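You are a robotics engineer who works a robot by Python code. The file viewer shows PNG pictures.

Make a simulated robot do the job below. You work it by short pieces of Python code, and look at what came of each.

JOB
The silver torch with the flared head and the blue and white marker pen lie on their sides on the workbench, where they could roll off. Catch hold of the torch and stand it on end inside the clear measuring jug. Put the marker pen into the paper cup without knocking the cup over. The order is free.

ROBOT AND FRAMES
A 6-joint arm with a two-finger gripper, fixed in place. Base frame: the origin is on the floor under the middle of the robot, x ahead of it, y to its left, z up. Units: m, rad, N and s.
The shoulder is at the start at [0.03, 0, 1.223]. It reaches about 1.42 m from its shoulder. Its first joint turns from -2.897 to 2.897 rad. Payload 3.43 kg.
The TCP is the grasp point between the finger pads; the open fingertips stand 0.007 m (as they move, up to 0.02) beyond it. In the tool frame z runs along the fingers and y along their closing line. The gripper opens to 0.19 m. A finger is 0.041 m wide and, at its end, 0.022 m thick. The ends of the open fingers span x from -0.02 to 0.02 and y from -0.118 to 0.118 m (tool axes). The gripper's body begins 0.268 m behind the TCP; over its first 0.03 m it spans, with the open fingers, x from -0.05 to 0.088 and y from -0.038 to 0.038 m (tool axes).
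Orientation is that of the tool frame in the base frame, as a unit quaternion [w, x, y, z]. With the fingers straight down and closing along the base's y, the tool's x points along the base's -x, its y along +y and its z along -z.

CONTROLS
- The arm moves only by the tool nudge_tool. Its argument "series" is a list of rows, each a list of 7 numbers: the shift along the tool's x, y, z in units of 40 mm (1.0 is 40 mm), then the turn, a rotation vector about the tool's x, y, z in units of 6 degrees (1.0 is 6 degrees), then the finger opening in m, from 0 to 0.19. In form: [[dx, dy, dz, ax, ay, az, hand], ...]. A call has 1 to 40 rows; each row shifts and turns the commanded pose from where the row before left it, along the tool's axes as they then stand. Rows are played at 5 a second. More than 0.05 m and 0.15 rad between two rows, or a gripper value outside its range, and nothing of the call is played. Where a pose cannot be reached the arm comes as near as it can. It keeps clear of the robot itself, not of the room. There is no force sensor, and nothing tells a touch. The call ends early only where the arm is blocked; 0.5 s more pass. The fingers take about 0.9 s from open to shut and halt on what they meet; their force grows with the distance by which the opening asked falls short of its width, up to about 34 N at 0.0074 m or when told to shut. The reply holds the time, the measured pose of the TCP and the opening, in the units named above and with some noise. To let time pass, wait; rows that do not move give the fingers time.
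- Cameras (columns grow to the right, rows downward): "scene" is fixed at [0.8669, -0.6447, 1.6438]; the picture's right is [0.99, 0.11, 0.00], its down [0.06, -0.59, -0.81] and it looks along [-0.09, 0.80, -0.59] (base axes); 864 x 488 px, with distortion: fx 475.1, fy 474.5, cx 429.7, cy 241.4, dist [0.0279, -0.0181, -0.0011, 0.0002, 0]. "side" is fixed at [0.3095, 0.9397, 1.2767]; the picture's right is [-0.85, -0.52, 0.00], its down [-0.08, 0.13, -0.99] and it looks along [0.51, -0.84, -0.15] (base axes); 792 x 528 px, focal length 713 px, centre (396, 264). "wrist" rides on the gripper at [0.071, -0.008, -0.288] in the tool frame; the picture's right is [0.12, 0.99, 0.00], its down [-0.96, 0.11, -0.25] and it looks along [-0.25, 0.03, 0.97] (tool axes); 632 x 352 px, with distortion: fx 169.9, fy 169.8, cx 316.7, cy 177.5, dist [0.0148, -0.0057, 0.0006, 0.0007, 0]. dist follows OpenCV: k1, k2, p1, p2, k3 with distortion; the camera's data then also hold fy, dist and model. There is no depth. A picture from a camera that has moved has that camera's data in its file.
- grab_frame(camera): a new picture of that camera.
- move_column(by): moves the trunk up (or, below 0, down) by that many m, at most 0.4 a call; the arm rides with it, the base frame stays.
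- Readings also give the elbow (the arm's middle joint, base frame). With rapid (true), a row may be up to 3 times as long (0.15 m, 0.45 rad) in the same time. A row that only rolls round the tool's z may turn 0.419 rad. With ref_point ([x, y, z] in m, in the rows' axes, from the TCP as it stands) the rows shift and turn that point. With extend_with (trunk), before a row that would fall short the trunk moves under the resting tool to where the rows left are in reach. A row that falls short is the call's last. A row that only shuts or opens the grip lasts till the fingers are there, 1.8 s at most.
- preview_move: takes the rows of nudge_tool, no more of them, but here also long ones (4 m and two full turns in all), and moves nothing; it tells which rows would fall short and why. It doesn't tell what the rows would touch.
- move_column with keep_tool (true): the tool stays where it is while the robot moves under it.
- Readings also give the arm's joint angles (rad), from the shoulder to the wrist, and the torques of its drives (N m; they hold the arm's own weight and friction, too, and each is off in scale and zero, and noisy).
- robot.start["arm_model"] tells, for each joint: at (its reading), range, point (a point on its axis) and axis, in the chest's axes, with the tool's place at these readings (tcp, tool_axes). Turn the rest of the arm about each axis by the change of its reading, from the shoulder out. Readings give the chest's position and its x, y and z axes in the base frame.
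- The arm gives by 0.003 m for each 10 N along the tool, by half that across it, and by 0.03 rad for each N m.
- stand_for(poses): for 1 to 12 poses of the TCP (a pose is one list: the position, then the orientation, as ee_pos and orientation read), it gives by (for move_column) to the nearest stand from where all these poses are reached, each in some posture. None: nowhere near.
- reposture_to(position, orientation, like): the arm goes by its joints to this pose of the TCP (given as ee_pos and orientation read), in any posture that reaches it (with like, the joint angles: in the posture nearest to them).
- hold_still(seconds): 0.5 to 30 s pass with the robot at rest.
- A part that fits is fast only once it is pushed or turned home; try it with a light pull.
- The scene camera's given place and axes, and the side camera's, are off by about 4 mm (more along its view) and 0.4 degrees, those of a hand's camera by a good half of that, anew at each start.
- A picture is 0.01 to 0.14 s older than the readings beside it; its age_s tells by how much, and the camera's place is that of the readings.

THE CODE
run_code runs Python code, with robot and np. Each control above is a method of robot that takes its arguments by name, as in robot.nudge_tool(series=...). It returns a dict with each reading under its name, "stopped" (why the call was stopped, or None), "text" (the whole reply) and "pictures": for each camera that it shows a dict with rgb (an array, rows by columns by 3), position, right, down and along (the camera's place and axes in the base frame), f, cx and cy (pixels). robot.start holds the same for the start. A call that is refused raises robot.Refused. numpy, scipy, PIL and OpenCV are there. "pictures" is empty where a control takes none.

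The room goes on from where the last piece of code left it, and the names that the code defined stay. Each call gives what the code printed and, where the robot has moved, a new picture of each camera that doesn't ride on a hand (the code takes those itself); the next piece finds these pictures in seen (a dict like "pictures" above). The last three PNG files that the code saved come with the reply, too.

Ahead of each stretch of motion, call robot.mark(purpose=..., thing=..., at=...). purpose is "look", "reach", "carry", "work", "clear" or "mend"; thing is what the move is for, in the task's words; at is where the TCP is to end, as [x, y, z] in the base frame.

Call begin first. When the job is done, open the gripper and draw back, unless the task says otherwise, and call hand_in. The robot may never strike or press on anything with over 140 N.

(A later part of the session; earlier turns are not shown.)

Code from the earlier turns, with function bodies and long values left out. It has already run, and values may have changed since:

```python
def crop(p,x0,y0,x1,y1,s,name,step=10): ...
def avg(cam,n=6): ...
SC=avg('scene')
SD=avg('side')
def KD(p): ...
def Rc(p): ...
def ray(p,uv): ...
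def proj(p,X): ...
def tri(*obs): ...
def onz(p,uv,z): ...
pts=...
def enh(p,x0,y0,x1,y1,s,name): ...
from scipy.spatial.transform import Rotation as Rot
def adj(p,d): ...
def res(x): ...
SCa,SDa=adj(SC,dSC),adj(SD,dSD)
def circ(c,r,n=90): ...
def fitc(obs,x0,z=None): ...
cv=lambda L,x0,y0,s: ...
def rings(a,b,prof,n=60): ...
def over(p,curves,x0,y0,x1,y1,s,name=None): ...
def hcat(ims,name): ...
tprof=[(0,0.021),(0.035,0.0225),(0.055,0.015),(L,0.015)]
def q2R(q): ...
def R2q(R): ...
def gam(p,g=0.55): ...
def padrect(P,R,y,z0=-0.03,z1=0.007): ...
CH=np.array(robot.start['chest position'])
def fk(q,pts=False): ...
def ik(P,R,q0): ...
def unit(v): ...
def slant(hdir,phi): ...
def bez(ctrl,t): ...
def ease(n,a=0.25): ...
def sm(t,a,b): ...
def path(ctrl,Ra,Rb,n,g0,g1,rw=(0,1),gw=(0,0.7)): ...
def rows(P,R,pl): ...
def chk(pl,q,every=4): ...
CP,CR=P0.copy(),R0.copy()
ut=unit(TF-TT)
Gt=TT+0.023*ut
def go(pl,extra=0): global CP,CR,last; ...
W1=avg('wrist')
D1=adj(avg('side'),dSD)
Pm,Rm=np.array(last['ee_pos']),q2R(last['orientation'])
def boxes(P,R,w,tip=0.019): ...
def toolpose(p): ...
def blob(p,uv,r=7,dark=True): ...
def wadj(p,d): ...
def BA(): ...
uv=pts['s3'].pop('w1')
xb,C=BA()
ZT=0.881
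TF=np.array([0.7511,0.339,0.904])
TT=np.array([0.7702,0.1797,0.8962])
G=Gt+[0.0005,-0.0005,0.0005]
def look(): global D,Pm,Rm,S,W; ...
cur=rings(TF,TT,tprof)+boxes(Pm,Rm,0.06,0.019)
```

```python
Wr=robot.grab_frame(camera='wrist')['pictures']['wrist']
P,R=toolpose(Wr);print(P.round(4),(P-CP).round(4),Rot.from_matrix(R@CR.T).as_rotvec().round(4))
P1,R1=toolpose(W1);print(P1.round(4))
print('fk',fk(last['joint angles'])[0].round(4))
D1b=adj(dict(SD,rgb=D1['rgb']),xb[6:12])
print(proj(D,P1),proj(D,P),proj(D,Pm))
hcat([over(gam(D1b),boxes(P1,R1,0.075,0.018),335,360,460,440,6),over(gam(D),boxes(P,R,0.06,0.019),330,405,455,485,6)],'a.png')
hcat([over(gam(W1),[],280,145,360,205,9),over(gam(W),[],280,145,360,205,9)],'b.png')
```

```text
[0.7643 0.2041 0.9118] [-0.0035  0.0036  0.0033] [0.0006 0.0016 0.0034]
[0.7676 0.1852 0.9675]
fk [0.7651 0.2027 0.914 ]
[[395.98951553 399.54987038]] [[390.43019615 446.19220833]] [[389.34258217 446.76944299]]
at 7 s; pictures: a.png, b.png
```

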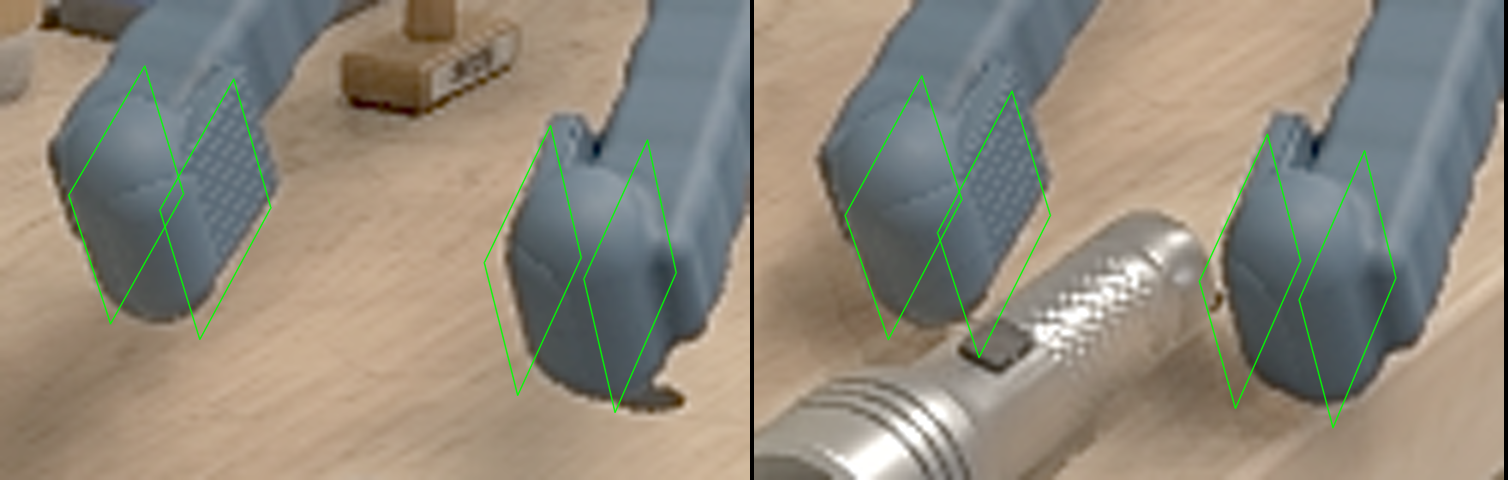

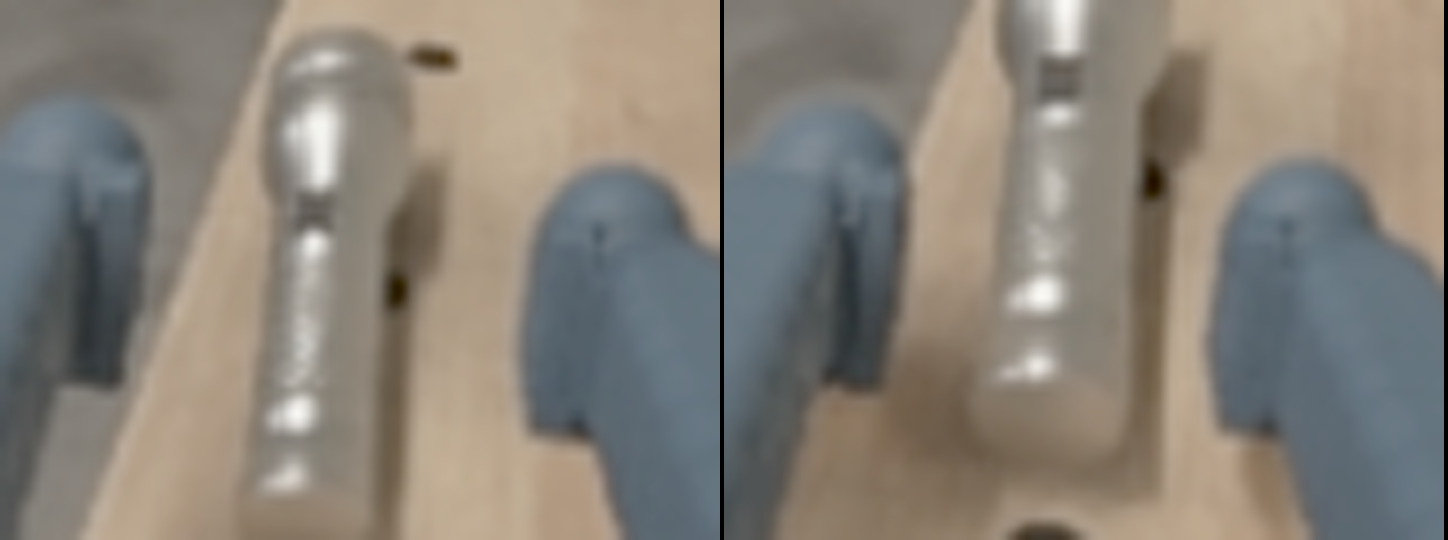

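```python
G=CP+[0,0,-0.0015]
go([(G,CR,0.042),(G,CR,0.0)])
look()
cur=rings(TF,TT,tprof)
hcat([over(gam(W),[],270,120,370,220,7),over(gam(D),cur,315,400,445,525,5)],'a.png')
```

```text
rows 2 max step 0.0015 0.0
time_s: 7.7
ee_pos: [0.7672, 0.2008, 0.9104]
orientation: [-0.386, 0.569, 0.64, 0.342]
gripper_width: 0.03
joint angles: [0.206, 1.094, 0.0, 1.48, 1.042, 1.325, 0.555]
joint torques: [2.44, -58.56, 0.15, -10.35, -0.02, 0.19, 0.35]
elbow: [0.545, -0.1069, 1.4442]
joints allow a turn about the tool's z of: [2.443, -3.491]
trunk travel left (down, up): [-0.2, 0.24]
chest position: [0.0004, 0.0007, 1.2218]
chest axes: [[1.0, 0.0001, -0.001], [-0.0001, 1.0, 0.0], [0.001, 0.0, 1.0]]
err [-0.0007  0.0003  0.0033] [0.0018 0.0017 0.003 ]
at 8 s; pictures: scene, side, a.png
```

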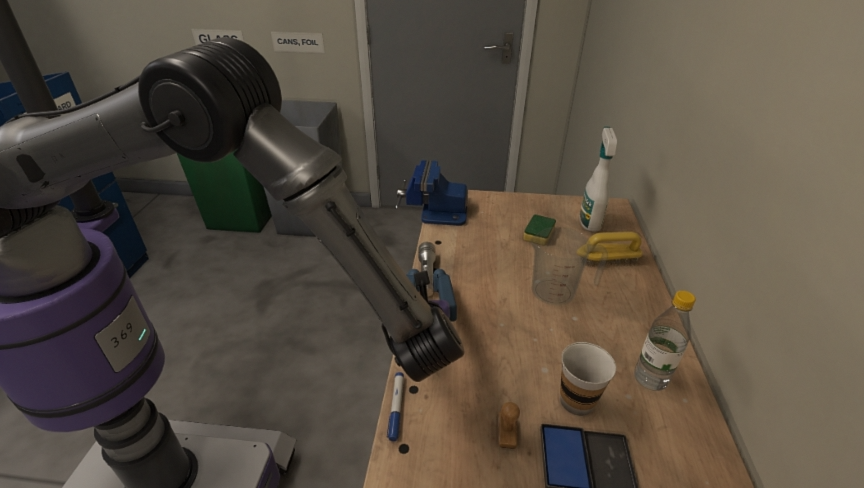

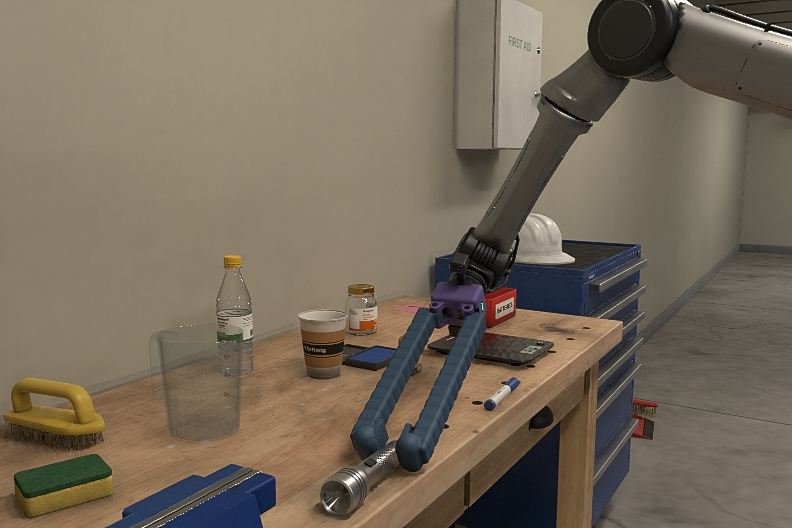

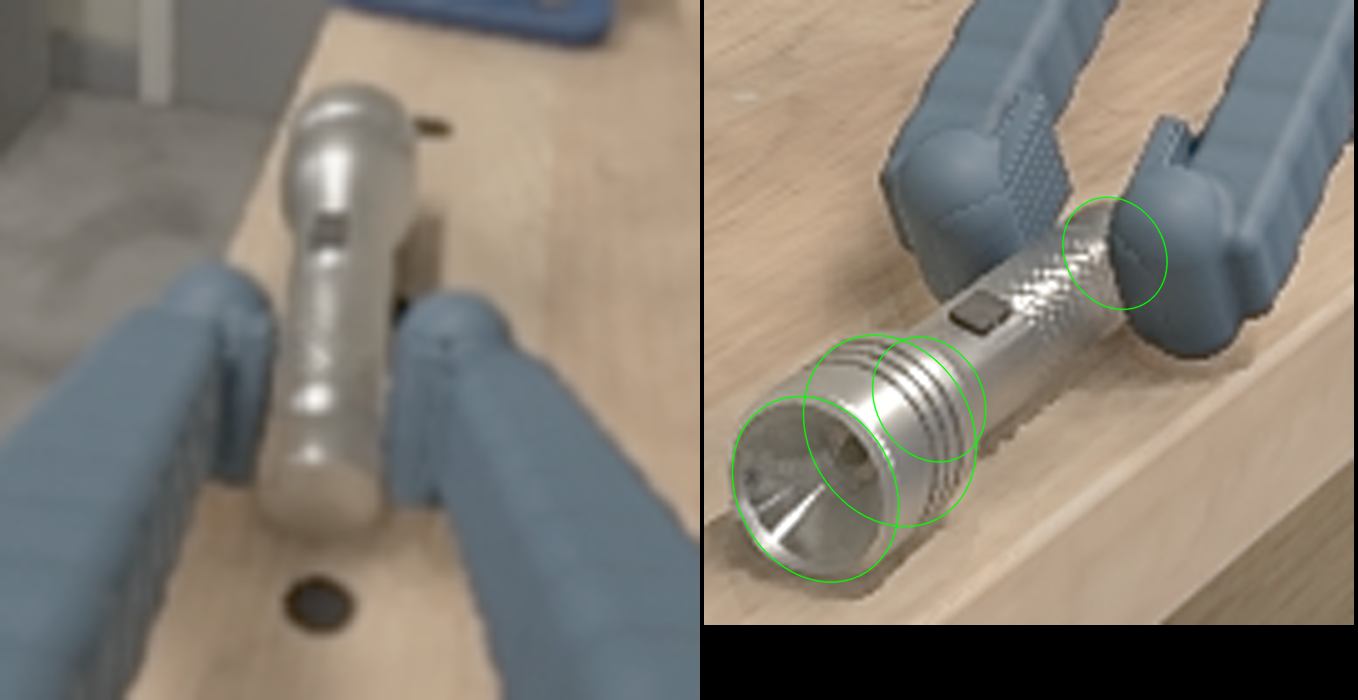

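```python
Wg=W;Pg=CP+np.array([-0.001,0.002,0.004]);Rgm=CR.copy()
tF,tT=Rgm.T@(TF-Pg),Rgm.T@(TT-Pg);print(tF,tT)
robot.mark(purpose='carry',thing='silver torch',at=[1.058,0.232,1.022])
G=CP+[0.002,0,0.05]
go(path([CP,G],CR,CR,5,0,0))
look()
cur=rings(Pm+Rm@tF,Pm+Rm@tT,tprof)
hcat([over(gam(Wg),[],280,120,360,210,7),over(gam(W),[],280,120,360,210,7)],'a.png')
over(gam(D),cur,315,370,445,495,6,'b.png')
```

```text
[5.82615210e-02 4.18357228e-05 1.24622780e-01] [-0.02394731  0.00069536 -0.01337512]
rows 5 max step 0.0125 0.0
time_s: 9.1
ee_pos: [0.7699, 0.2014, 0.9579]
orientation: [-0.384, 0.571, 0.641, 0.34]
gripper_width: 0.03
joint angles: [0.204, 1.026, 0.0, 1.492, 1.03, 1.347, 0.606]
joint torques: [0.94, -59.5, 0.34, -12.01, 0.95, 1.62, 0.31]
elbow: [0.5298, -0.1031, 1.4778]
joints allow a turn about the tool's z of: [2.269, -3.491]
trunk travel left (down, up): [-0.2, 0.24]
chest position: [0.0004, 0.0007, 1.2218]
chest axes: [[1.0, 0.0001, -0.0011], [-0.0001, 1.0, 0.0001], [0.0011, -0.0001, 1.0]]
err [0.     0.0009 0.0008] [-0.0053  0.0021  0.0017]
at 9 s; pictures: scene, side, a.png, b.png
```

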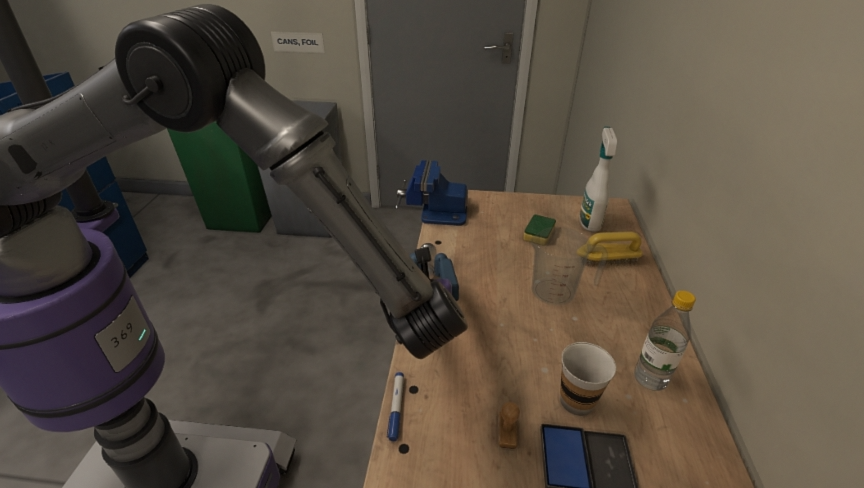

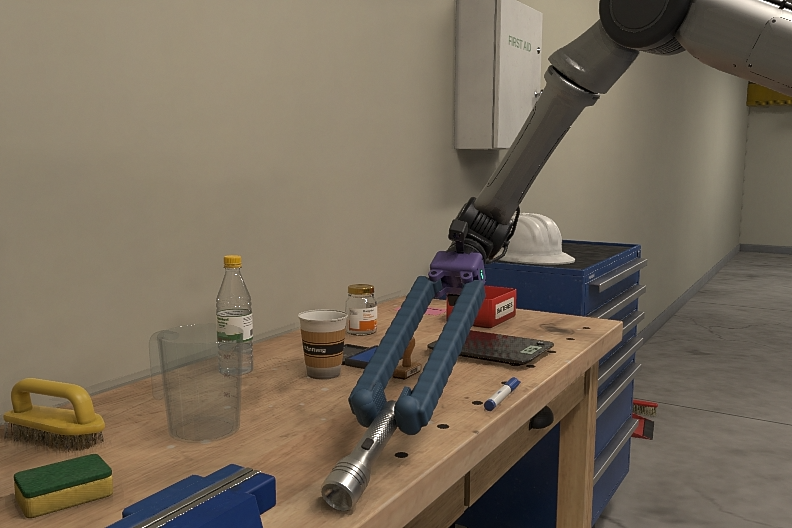

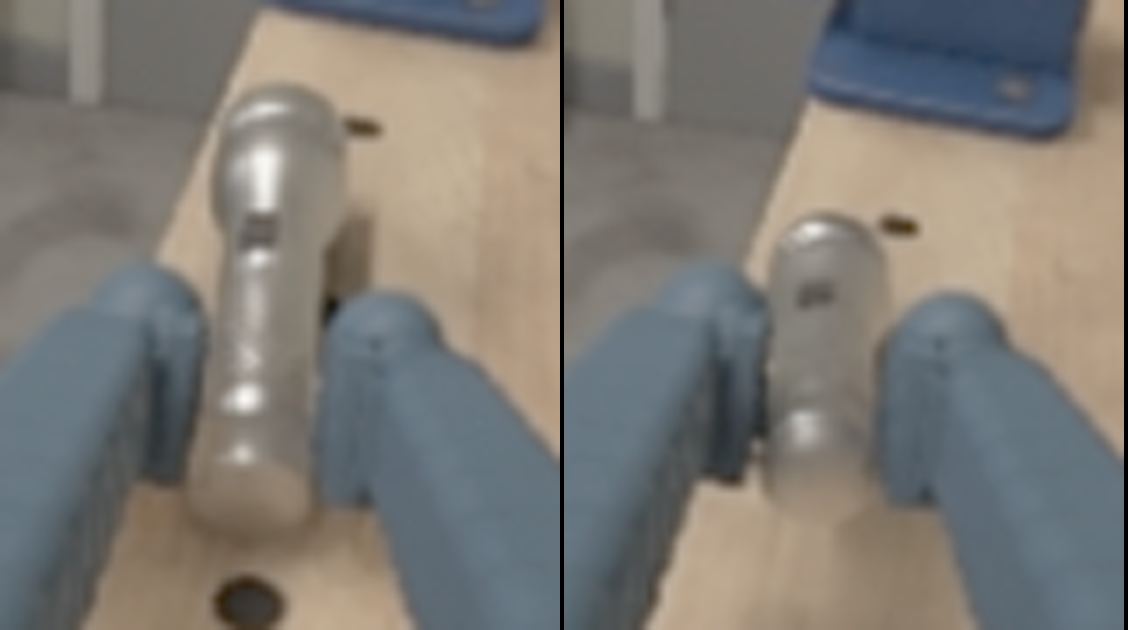

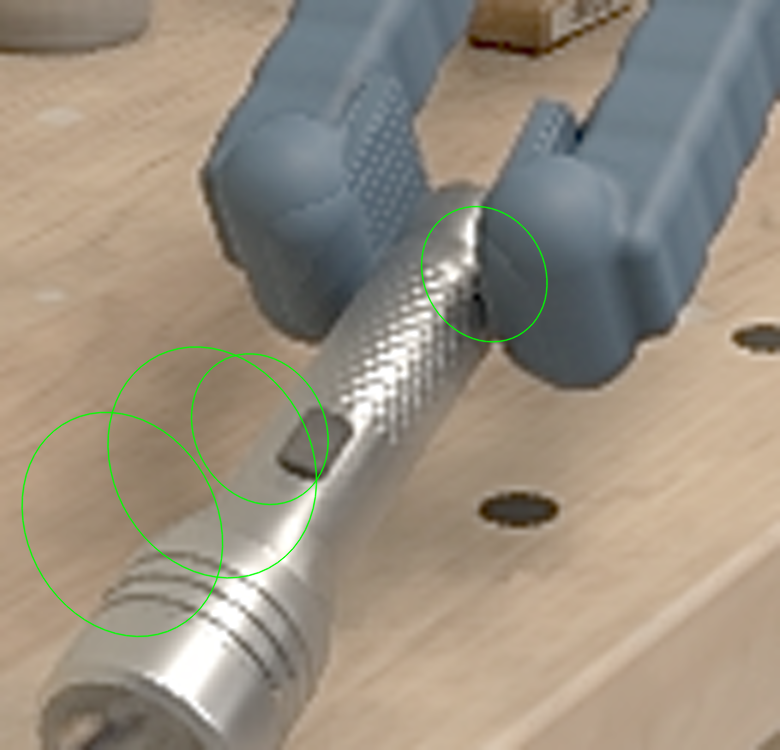

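```python
crop(gam(D),310,385,440,520,7,'a.png')
crop(gam(W),295,135,345,205,12,'b.png',5)
crop(gam(S),400,225,470,305,10,'c.png',5)
```

```text
at 9 s; pictures: a.png, b.png, c.png
```

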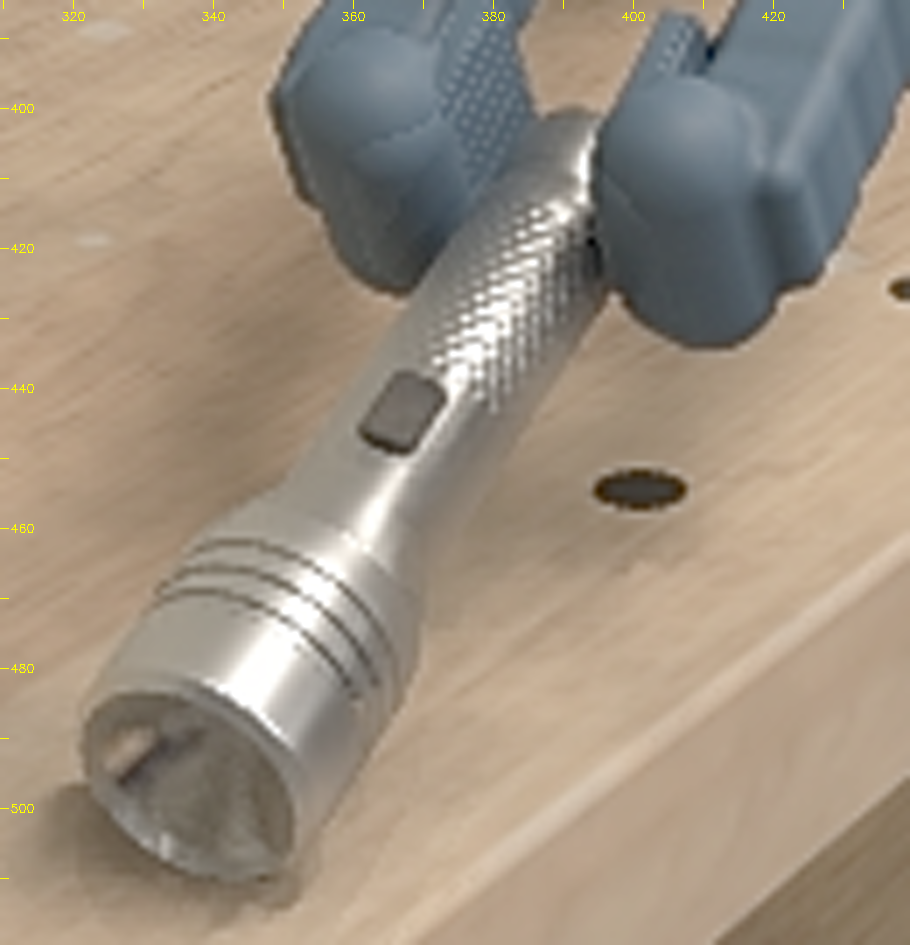

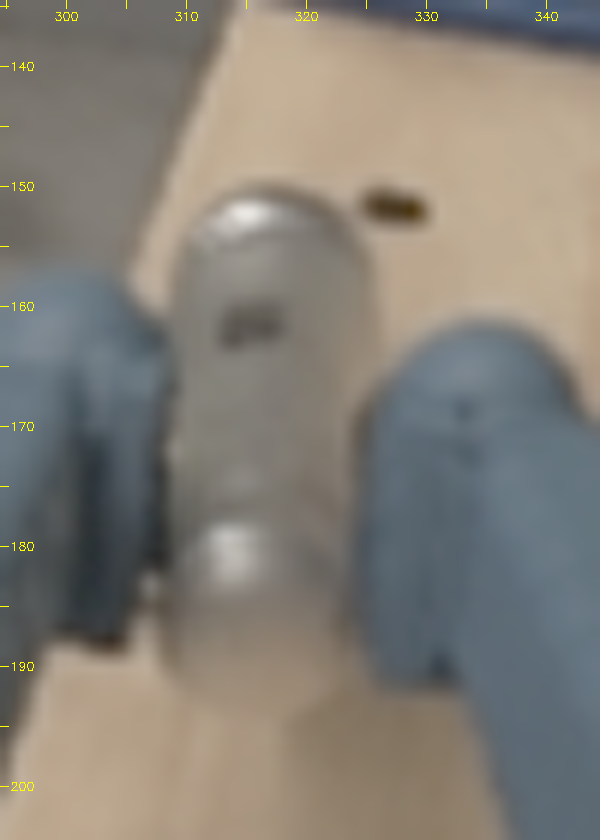

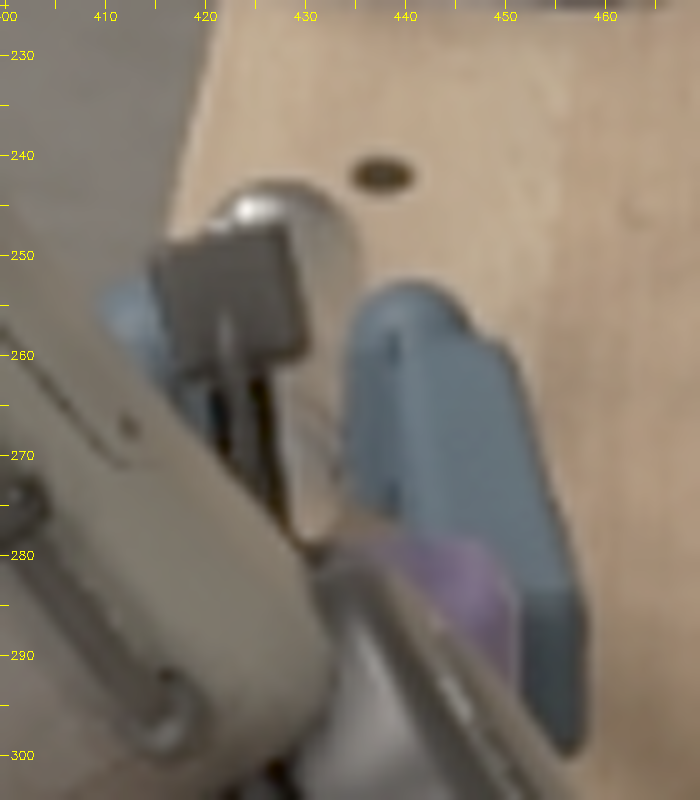

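```python
F2=tri((D,(336.4,496.6)),(W,(317.2,157.5)));B2=tri((D,(366.9,443.2)),(W,(315.4,161.6)));T2=tri((D,(391.5,410.5)),(W,(316.2,186.5)))
print(F2,B2,T2)
Pc,Rcur=toolpose(robot.grab_frame(camera='wrist')['pictures']['wrist']);print(Pc,Pm)
Pn=(Pc+Pm)/2+[0,0,0.0005]
F2=F2[0];u2=unit(T2[0]-F2);T2=F2+0.161*u2
print('tilt',np.degrees(np.arcsin(u2[2])))
f2,t2=Rm.T@(F2-Pn),Rm.T@(T2-Pn);print(f2.round(4),t2.round(4))
for s_ in np.arange(0,0.05,0.005):
    a=tT+s_*unit(tF-tT);b=t2+s_*unit(f2-t2);print(round(s_,3),a.round(4),b.round(4),np.linalg.norm((a-b)[[0,2]]).round(4))
cur=rings(F2,T2,tprof)+boxes(Pn,Rm,0.03,0.0195)[::2]
hcat([over(gam(D),cur,310,385,440,520,6),over(gam(W),cur,295,135,345,205,11)],'a.png')
```

```text
(array([0.7548, 0.3339, 0.9015]), [0.0002, 0.0002]) (array([0.7587, 0.2661, 0.9391]), [0.0002, 0.0002]) (array([0.7745, 0.1835, 0.9506]), [0.0008, 0.0008])
[0.7690842  0.20281139 0.95951692] [0.7699 0.2014 0.9579]
tilt 17.936651181486965
[0.012  0.0009 0.1441] [-0.0169  0.0028 -0.0143]
0.0 [-0.0239  0.0007 -0.0134] [-0.0169  0.0028 -0.0143] 0.0071
0.005 [-0.0214  0.0007 -0.0091] [-0.016   0.0028 -0.0093] 0.0054
0.01 [-0.0188  0.0007 -0.0048] [-0.0151  0.0027 -0.0044] 0.0038
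0.015 [-0.0163  0.0006 -0.0005] [-0.0142  0.0027  0.0005] 0.0023
0.02 [-0.0137  0.0006  0.0038] [-0.0133  0.0026  0.0054] 0.0017
0.025 [-0.0112  0.0006  0.0081] [-0.0124  0.0025  0.0103] 0.0026
0.03 [-0.0086  0.0006  0.0124] [-0.0115  0.0025  0.0153] 0.0041
0.035 [-0.006   0.0006  0.0167] [-0.0106  0.0024  0.0202] 0.0057
0.04 [-0.0035  0.0005  0.021 ] [-0.0097  0.0024  0.0251] 0.0075
0.045 [-0.0009  0.0005  0.0253] [-0.0088  0.0023  0.03  ] 0.0092
at 9 s; pictures: a.png
```

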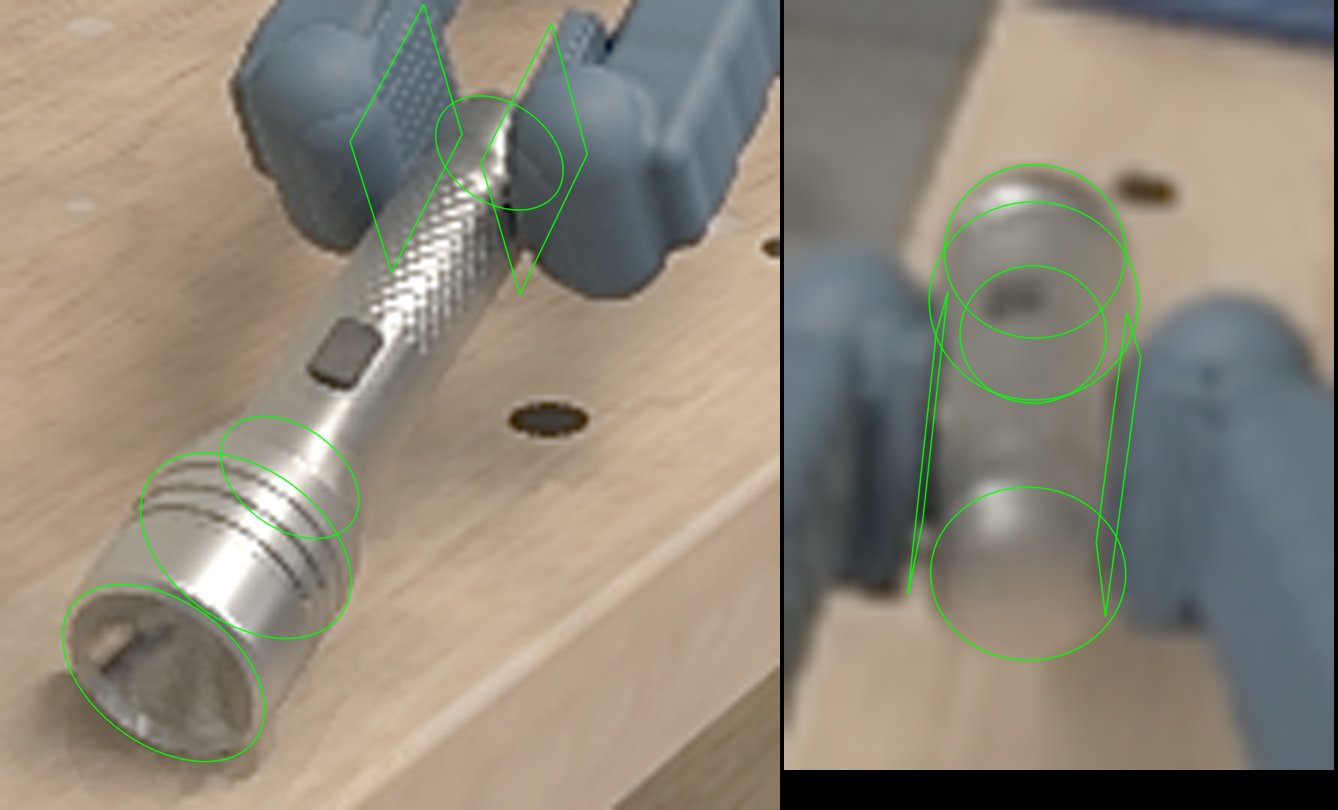

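```python
piv=np.array([-0.0135,0.0,0.005]);a_=unit([ut[0],ut[1],0]);ez=np.array([0,0,1.])
def arc(th): th=np.radians(th);return a_*(-0.141*np.cos(th)+0.0215*np.sin(th))+ez*(0.141*np.sin(th)+0.0215*np.cos(th))
V0=CP+CR@piv;Cc=V0-arc(18)
way=[Cc+arc(t) for t in (18,28,38,48,56)]+[Cc-0.042*a_+0.143*ez,Cc-0.03*a_+0.162*ez+[0.002,0,0],Cc-0.024*a_+0.19*ez+[0.012,0,0]]
from scipy.interpolate import CubicSpline
def spl(way,Ra,Rb,n,g0,g1,ref=np.zeros(3),rw=(0,1),gw=(0,0.7),a=0.25):
    way=np.array(way);d=np.r_[0,np.cumsum(np.linalg.norm(np.diff(way,axis=0),axis=1))];cs=CubicSpline(d/d[-1],way,bc_type='natural')
    rv=Rot.from_matrix(Rb@Ra.T).as_rotvec();out=[]
    for e in ease(n,a):
        R=Rot.from_rotvec(rv*np.clip((e-rw[0])/(rw[1]-rw[0]),0,1)).as_matrix()@Ra
        out.append((cs(e)-R@ref,R,g0+(g1-g0)*np.clip((e-gw[0])/(gw[1]-gw[0]),0,1)))
    return out
pl=spl(way,CR,slant(ut,34),16,0,0,ref=piv)
chk(pl,np.array(last['joint angles']),3)
go(pl)
look()
crop(gam(D),260,290,440,520,4.5,'a.png')
crop(gam(W),280,135,360,255,8,'b.png',5)
crop(gam(S),390,170,490,290,8,'c.png',5)
```

```text
0 [0.77  0.201 0.958] [0.21 1.03 1.49 1.03 1.35 0.6 ] 0.0 wrist [ 0.81 -0.16  1.15]
3 [0.768 0.218 0.983] [0.18 0.98 1.52 1.03 1.33 0.63] 0.0 wrist [ 0.81 -0.14  1.19]
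6 [0.764 0.248 1.011] [0.14 0.92 1.55 1.04 1.3  0.67] 0.0 wrist [ 0.81 -0.11  1.22]
9 [0.76  0.282 1.032] [0.09 0.87 1.58 1.06 1.27 0.71] 0.0 wrist [ 0.8  -0.07  1.25]
12 [0.763 0.302 1.066] [0.06 0.82 1.57 1.04 1.26 0.78] 0.0 wrist [ 0.8  -0.04  1.29]
15 [0.77  0.305 1.083] [0.05 0.81 1.54 1.03 1.27 0.83] 0.0 wrist [ 0.81 -0.04  1.31]
max dq [0.02 0.02 0.01 0.01 0.01 0.03]
rows 16 max step 0.0136 0.008
time_s: 12.8
ee_pos: [0.7695, 0.3053, 1.0827]
orientation: [-0.353, 0.586, 0.659, 0.313]
gripper_width: 0.03
joint angles: [0.049, 0.803, 0.0, 1.548, 1.033, 1.272, 0.822]
joint torques: [2.76, -57.02, 0.29, -14.62, 1.35, 1.28, 0.4]
elbow: [0.4717, -0.0214, 1.585]
joints allow a turn about the tool's z of: [2.094, -3.84]
trunk travel left (down, up): [-0.2, 0.24]
chest position: [0.0005, 0.0009, 1.2218]
chest axes: [[1.0, 0.0001, -0.0012], [-0.0001, 1.0, -0.0001], [0.0012, 0.0001, 1.0]]
err [-0.0003  0.0005 -0.0001] [0.0049 0.0018 0.0025]
at 13 s; pictures: scene, side, a.png, b.png, c.png
```

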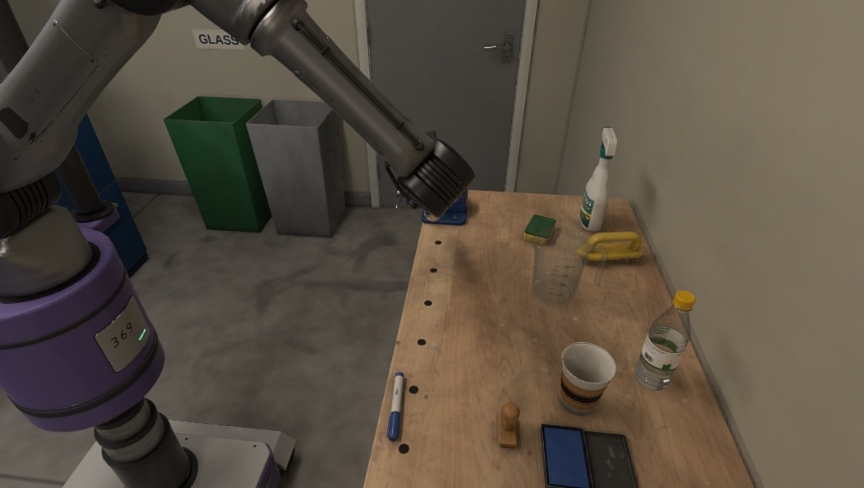

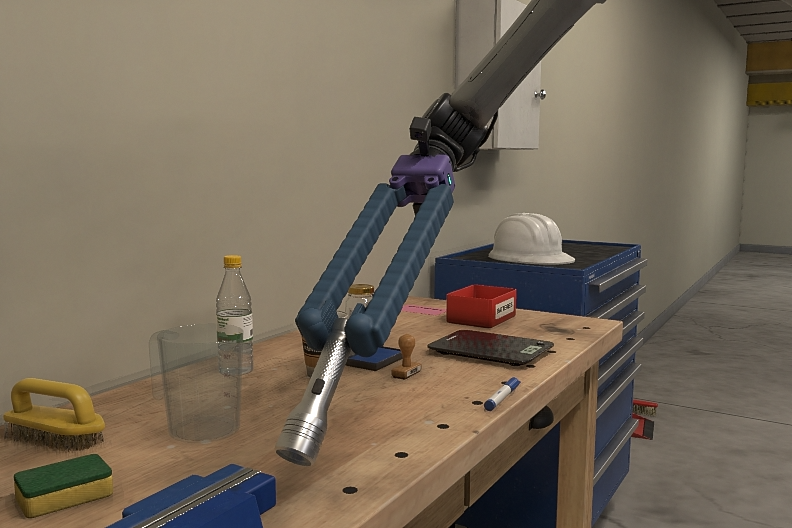

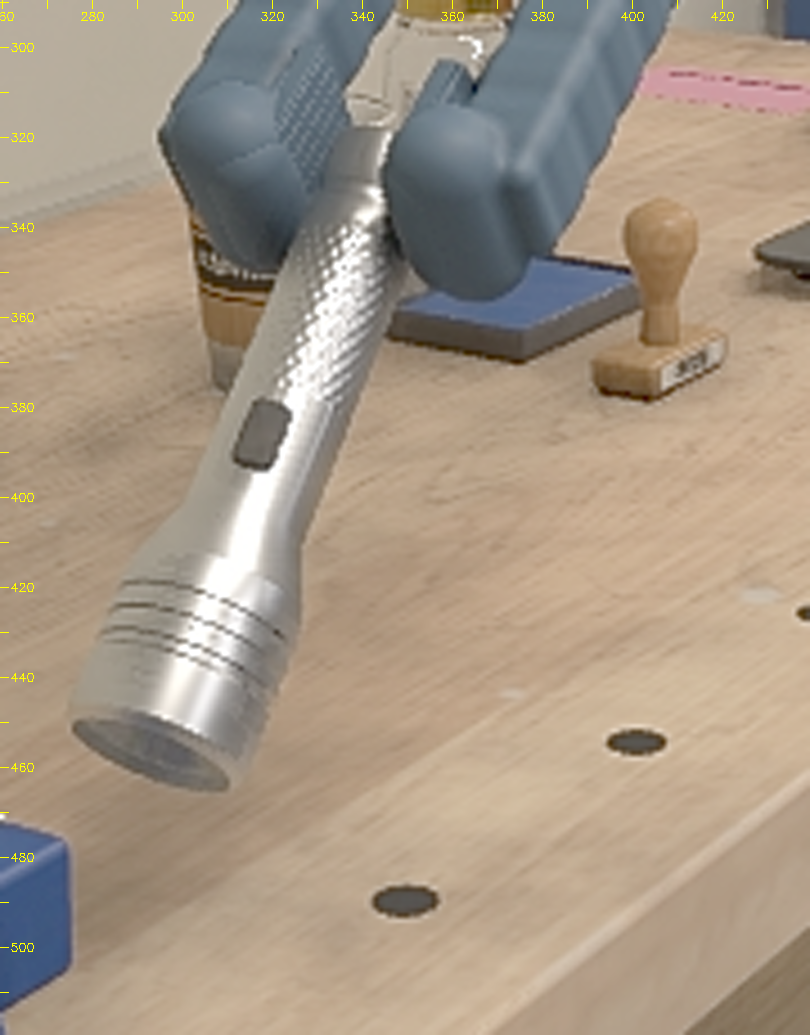

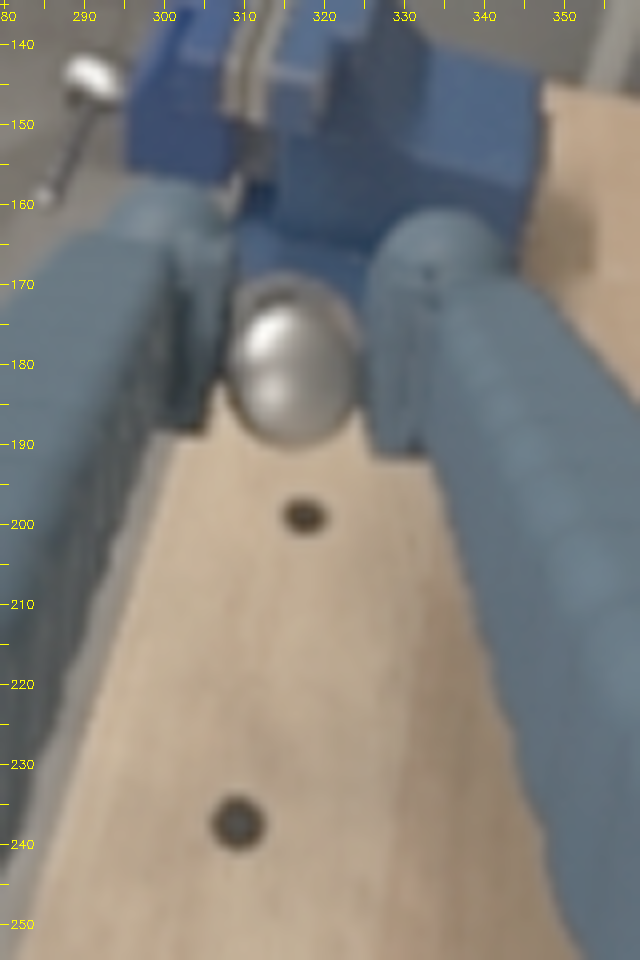

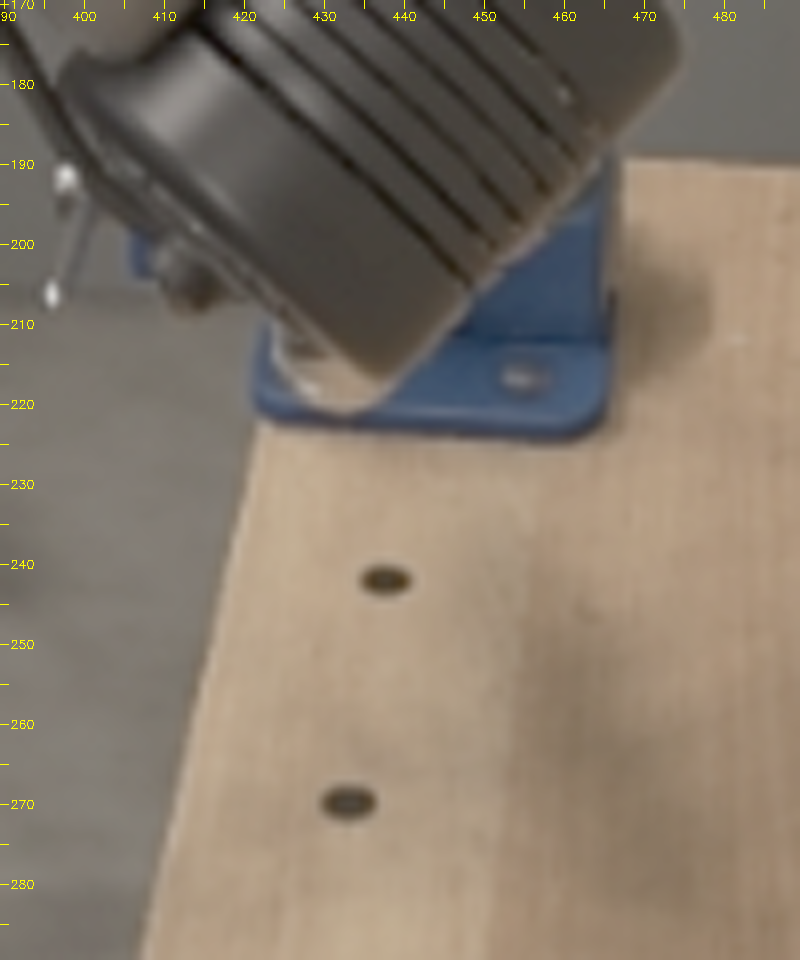

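```python
def pose_now():
    Pc,Rq=toolpose(robot.grab_frame(camera='wrist')['pictures']['wrist']);return (Pc+np.array(last['ee_pos']))/2,Rq
def onplane(p,uv,P,n):
    o,d=ray(p,uv);return o+d*((P-o)@n)/(d@n)
Pn,Rn=pose_now();print(Pn-CP)
F3=onplane(D,(293.1,457.1),Pn+Rn@[0,0.001,0],Rn[:,1]);T3=onplane(D,(343.5,321.5),Pn+Rn@[0,0.002,0],Rn[:,1])
print(F3,T3,np.linalg.norm(F3-T3));f3,t3=Rn.T@(F3-Pn),Rn.T@(T3-Pn);print(f3.round(4),t3.round(4),np.degrees(np.arctan2((f3-t3)[0],(f3-t3)[2])))
print('from scene too',tri((D,(293.1,457.1)),(S,(432.5,212.5))))
cur=rings(F3,T3,tprof)
hcat([over(gam(D),cur,260,300,400,480,4.5),over(gam(W),cur,295,155,345,205,10),over(gam(S),cur,410,190,460,235,10)],'a.png')
SCa,SDa=adj(SC,xb[:6]),adj(SD,xb[6:12])
print('cup rim',fitc([(SCa,cv([(168,270),(370,118),(712,380),(530,540),(600,200),(230,165),(650,500),(300,470)],545,330,10)),(SDa,cv([(503,106),(655,106),(578,88),(578,124)],130,280,3))],[1.08,-0.075,0.99,0.045]))
print('jug rim',fitc([(SCa,cv([(220,190),(370,122),(560,140),(720,220),(540,432),(330,395)],515,215,10)),(SDa,cv([(155,185),(520,93),(757,155),(400,234),(320,112)],135,310,7))],[1.067,0.232,1.025,0.06]))
print('jug floor ring',fitc([(SCa,cv([(203,742),(558,790),(330,652),(400,880),(250,830),(520,850)],515,215,10)),(SDa,cv([(288,855),(430,915),(690,820),(620,878),(340,900)],135,310,7))],[1.067,0.232,0.885,0.04]))
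```

```text
[-1.27271558e-03  1.30647703e-03  4.80669966e-05]
[0.75800775 0.40337545 0.97355564] [0.77205019 0.29316108 1.09155202] 0.1620726507564872
[-0.0364  0.001   0.1421] [-0.0001  0.002  -0.0159] -12.951597728638326
from scene too (array([0.7596, 0.4025, 0.9732]), [0.0008, 0.0008])
cup rim (array([ 1.0808, -0.0718,  0.9933,  0.0453]), array([0.3, 0.5, 0.1, 0. , 0.2, 0.5, 0.1, 0.6, 0.3, 0.9, 0.3, 0.7]))
jug rim (array([1.0657, 0.2341, 1.0276, 0.0597]), array([0.1, 0.1, 0.1, 0.6, 0.5, 0.5, 0.1, 0.1, 0. , 0.2, 0.2]))
jug floor ring (array([1.0662, 0.2332, 0.8823, 0.0408]), array([0. , 0.5, 0. , 0.2, 0.3, 0.2, 0.2, 0.4, 0. , 0.3, 0.1]))
at 13 s; pictures: a.png
```

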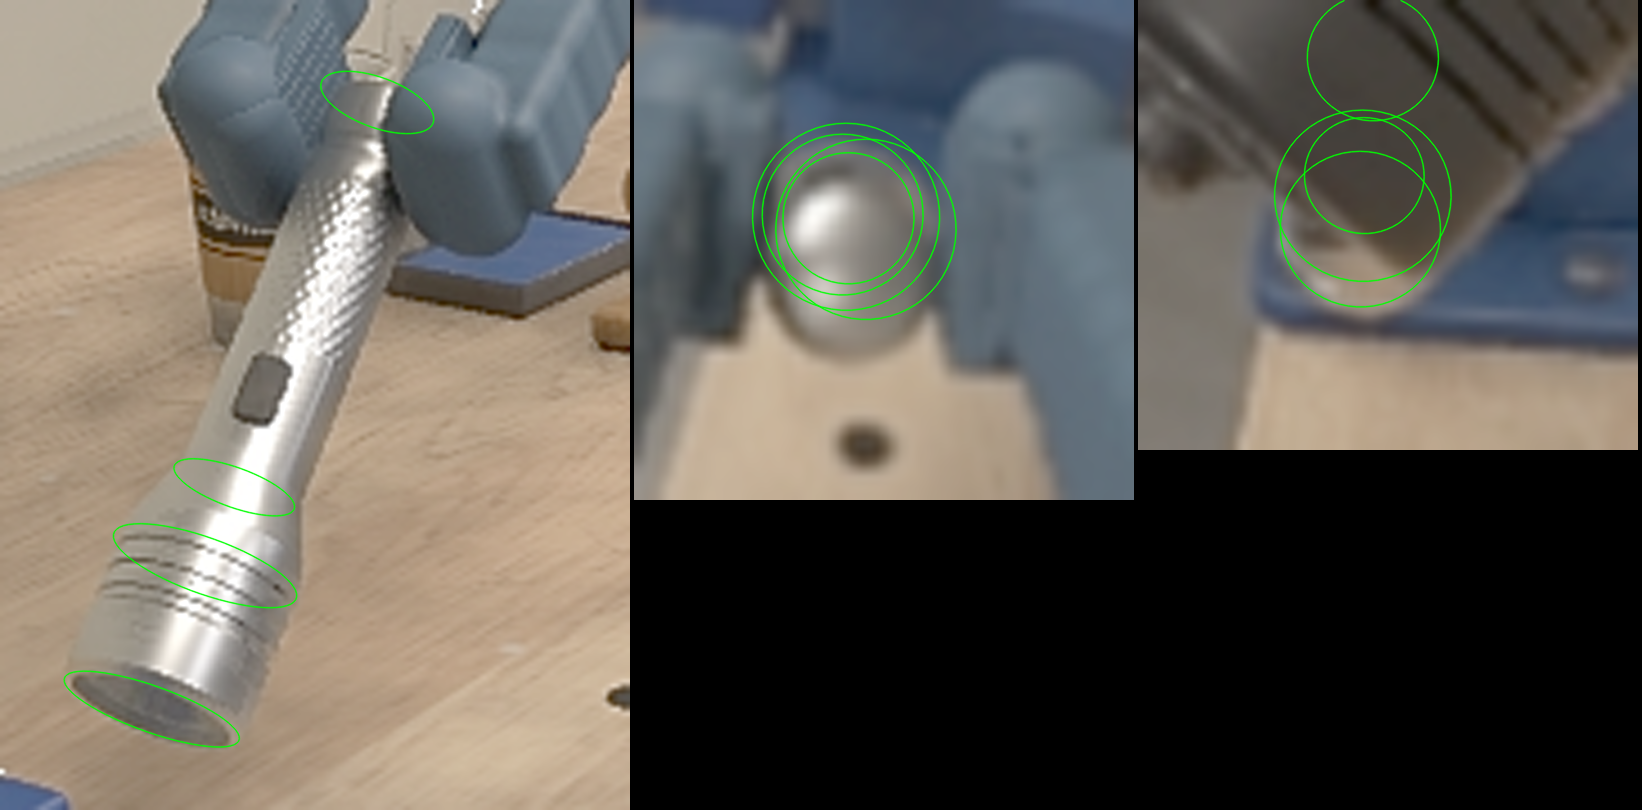

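```python
T3=tri((D,(343.5,321.5)),(W,(316,182)))[0];F3=tri((D,(293.1,457.1)),(S,(432.5,213)))[0]
f3,t3=Rn.T@(F3-Pn),Rn.T@(T3-Pn);print(f3.round(4),t3.round(4),np.linalg.norm(f3-t3),np.degrees(np.arctan2((f3-t3)[0],(f3-t3)[2])))
JUG=np.array([1.066,0.2338]);CUP=np.array([1.081,-0.072])
def az(a): return [np.cos(np.radians(a)),np.sin(np.radians(a)),0]
CH0=CH.copy();UP=0.13;CH=CH0+[0,0,UP]
Fs=CP+[0,0,UP]+CR@f3
Rj=slant(az(35),74)
pl=spl([Fs,[0.90,0.325,1.095],[1.02,0.256,1.075],[*JUG,1.048]],CR,Rj,18,0,0,ref=f3,rw=(0,1))
q=chk(pl,np.array(last['joint angles']),3)
pl2=spl([[*JUG,1.048],[*JUG,0.885]],Rj,slant(az(35),78),10,0,0,ref=f3)
q=chk(pl2,q,3);rows(CP+[0,0,UP],CR,pl);
```

```text
[-0.0384  0.0028  0.1409] [-0.0057  0.0024 -0.0198] 0.16395014486117412 -11.508999375921341
0 [0.772 0.304 1.213] [0.05 0.81 1.54 1.03 1.26 0.84] 0.0 wrist [ 0.81 -0.04  1.45]
3 [0.808 0.291 1.219] [0.04 0.76 1.53 1.   1.16 1.02] 0.0 wrist [ 0.81 -0.03  1.48]
6 [0.865 0.274 1.226] [0.   0.73 1.46 0.89 1.02 1.36] 0.0 wrist [ 0.82 -0.    1.53]
9 [0.927 0.258 1.232] [-0.05  0.75  1.32  0.68  0.94  1.78] 0.0 wrist [0.85 0.04 1.58]
12 [0.993 0.243 1.226] [-0.11  0.84  1.07  0.39  0.99  2.25] 0.0 wrist [0.9 0.1 1.6]
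15 [1.051 0.236 1.2  ] [-0.17  1.01  0.71  0.16  1.16  2.62] 0.0 wrist [0.96 0.16 1.6 ]
17 [1.063 0.235 1.194] [-0.18  1.07  0.59  0.12  1.23  2.68] 0.0 wrist [0.97 0.17 1.59]
max dq [0.02 0.06 0.13 0.1  0.07 0.16]
0 [1.063 0.235 1.19 ] [-0.18  1.08  0.59  0.12  1.23  2.68] 0.0 wrist [0.97 0.17 1.59]
3 [1.066 0.237 1.133] [-0.18  1.14  0.58  0.11  1.2   2.69] 0.0 wrist [0.98 0.18 1.53]
6 [1.069 0.239 1.071] [-0.19  1.21  0.54  0.1   1.18  2.69] 0.0 wrist [0.99 0.19 1.48]
9 [1.071 0.241 1.031] [-0.19  1.28  0.48  0.09  1.19  2.7 ] 0.0 wrist [1.   0.19 1.44]
max dq [0.   0.03 0.03 0.   0.01 0.  ]
rows 18 max step 0.0236 0.088
at 13 s; pictures: none, as the robot has not moved
```

```python
robot.mark(purpose='carry',thing='silver torch',at=[1.071,0.241,1.031])
r=robot.move_column(by=UP);print(r['text'])
CP=CP+[0,0,UP]
print(np.array(r['ee_pos'])-CP)
pv=robot.preview_move(series=rows(CP,CR,pl))['text'];print(pv)
if 'every row is in reach' in pv and abs(r['gripper_width']-0.03)<0.003 and np.linalg.norm(np.array(r['ee_pos'])-CP)<0.006:
    go(pl)
    look();Pn,Rn=pose_now()
    jug=[circ([*JUG,1.0276],0.0597),circ([*JUG,0.882],0.0408)]
    cur=rings(Pn+Rn@f3,Pn+Rn@t3,tprof)+jug
    hcat([over(gam(D),[],140,180,270,450,3.6),over(gam(D),cur,140,180,270,450,3.6)],'a.png')
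    hcat([over(gam(S),[],510,130,630,315,5),over(gam(S),cur,510,130,630,315,5)],'b.png')
    hcat([over(gam(W),[],270,135,365,230,7),over(gam(W),cur,270,135,365,230,7)],'c.png')
```

```text
time_s: 14.9
ee_pos: [0.7707, 0.3055, 1.2127]
orientation: [-0.35, 0.589, 0.658, 0.312]
gripper_width: 0.03
joint angles: [0.047, 0.801, 0.0, 1.546, 1.028, 1.271, 0.829]
joint torques: [2.32, -57.26, 0.3, -14.63, 1.24, 1.4, 0.36]
elbow: [0.4692, -0.023, 1.7153]
trunk travel left (down, up): [-0.33, 0.11]
chest position: [0.0014, 0.0008, 1.3506]
chest axes: [[1.0, 0.0001, -0.0013], [-0.0001, 1.0, 0.0], [0.0013, 0.0, 1.0]]
[ 9.09569513e-04  7.41123884e-04 -6.66916781e-05]
rows 18 max step 0.0236 0.088
every row is in reach
rows 18 max step 0.0236 0.088
time_s: 18.9
ee_pos: [1.0634, 0.2362, 1.1934]
orientation: [-0.043, 0.944, 0.298, 0.132]
gripper_width: 0.03
joint angles: [-0.178, 1.065, 0.0, 0.595, 0.126, 1.229, 2.681]
joint torques: [2.27, -67.89, 0.08, -18.8, 0.01, -0.97, 0.3]
elbow: [0.5424, 0.0913, 1.5885]
joints allow a turn about the tool's z of: [0.175, -5.585]
trunk travel left (down, up): [-0.33, 0.11]
chest position: [0.0013, 0.0008, 1.3508]
chest axes: [[1.0, 0.0, -0.0012], [0.0, 1.0, 0.0], [0.0012, 0.0, 1.0]]
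err [ 0.0006  0.0013 -0.0006] [0.0017 0.0019 0.001 ]
at 19 s; pictures: scene, side, a.png, b.png, c.png
```

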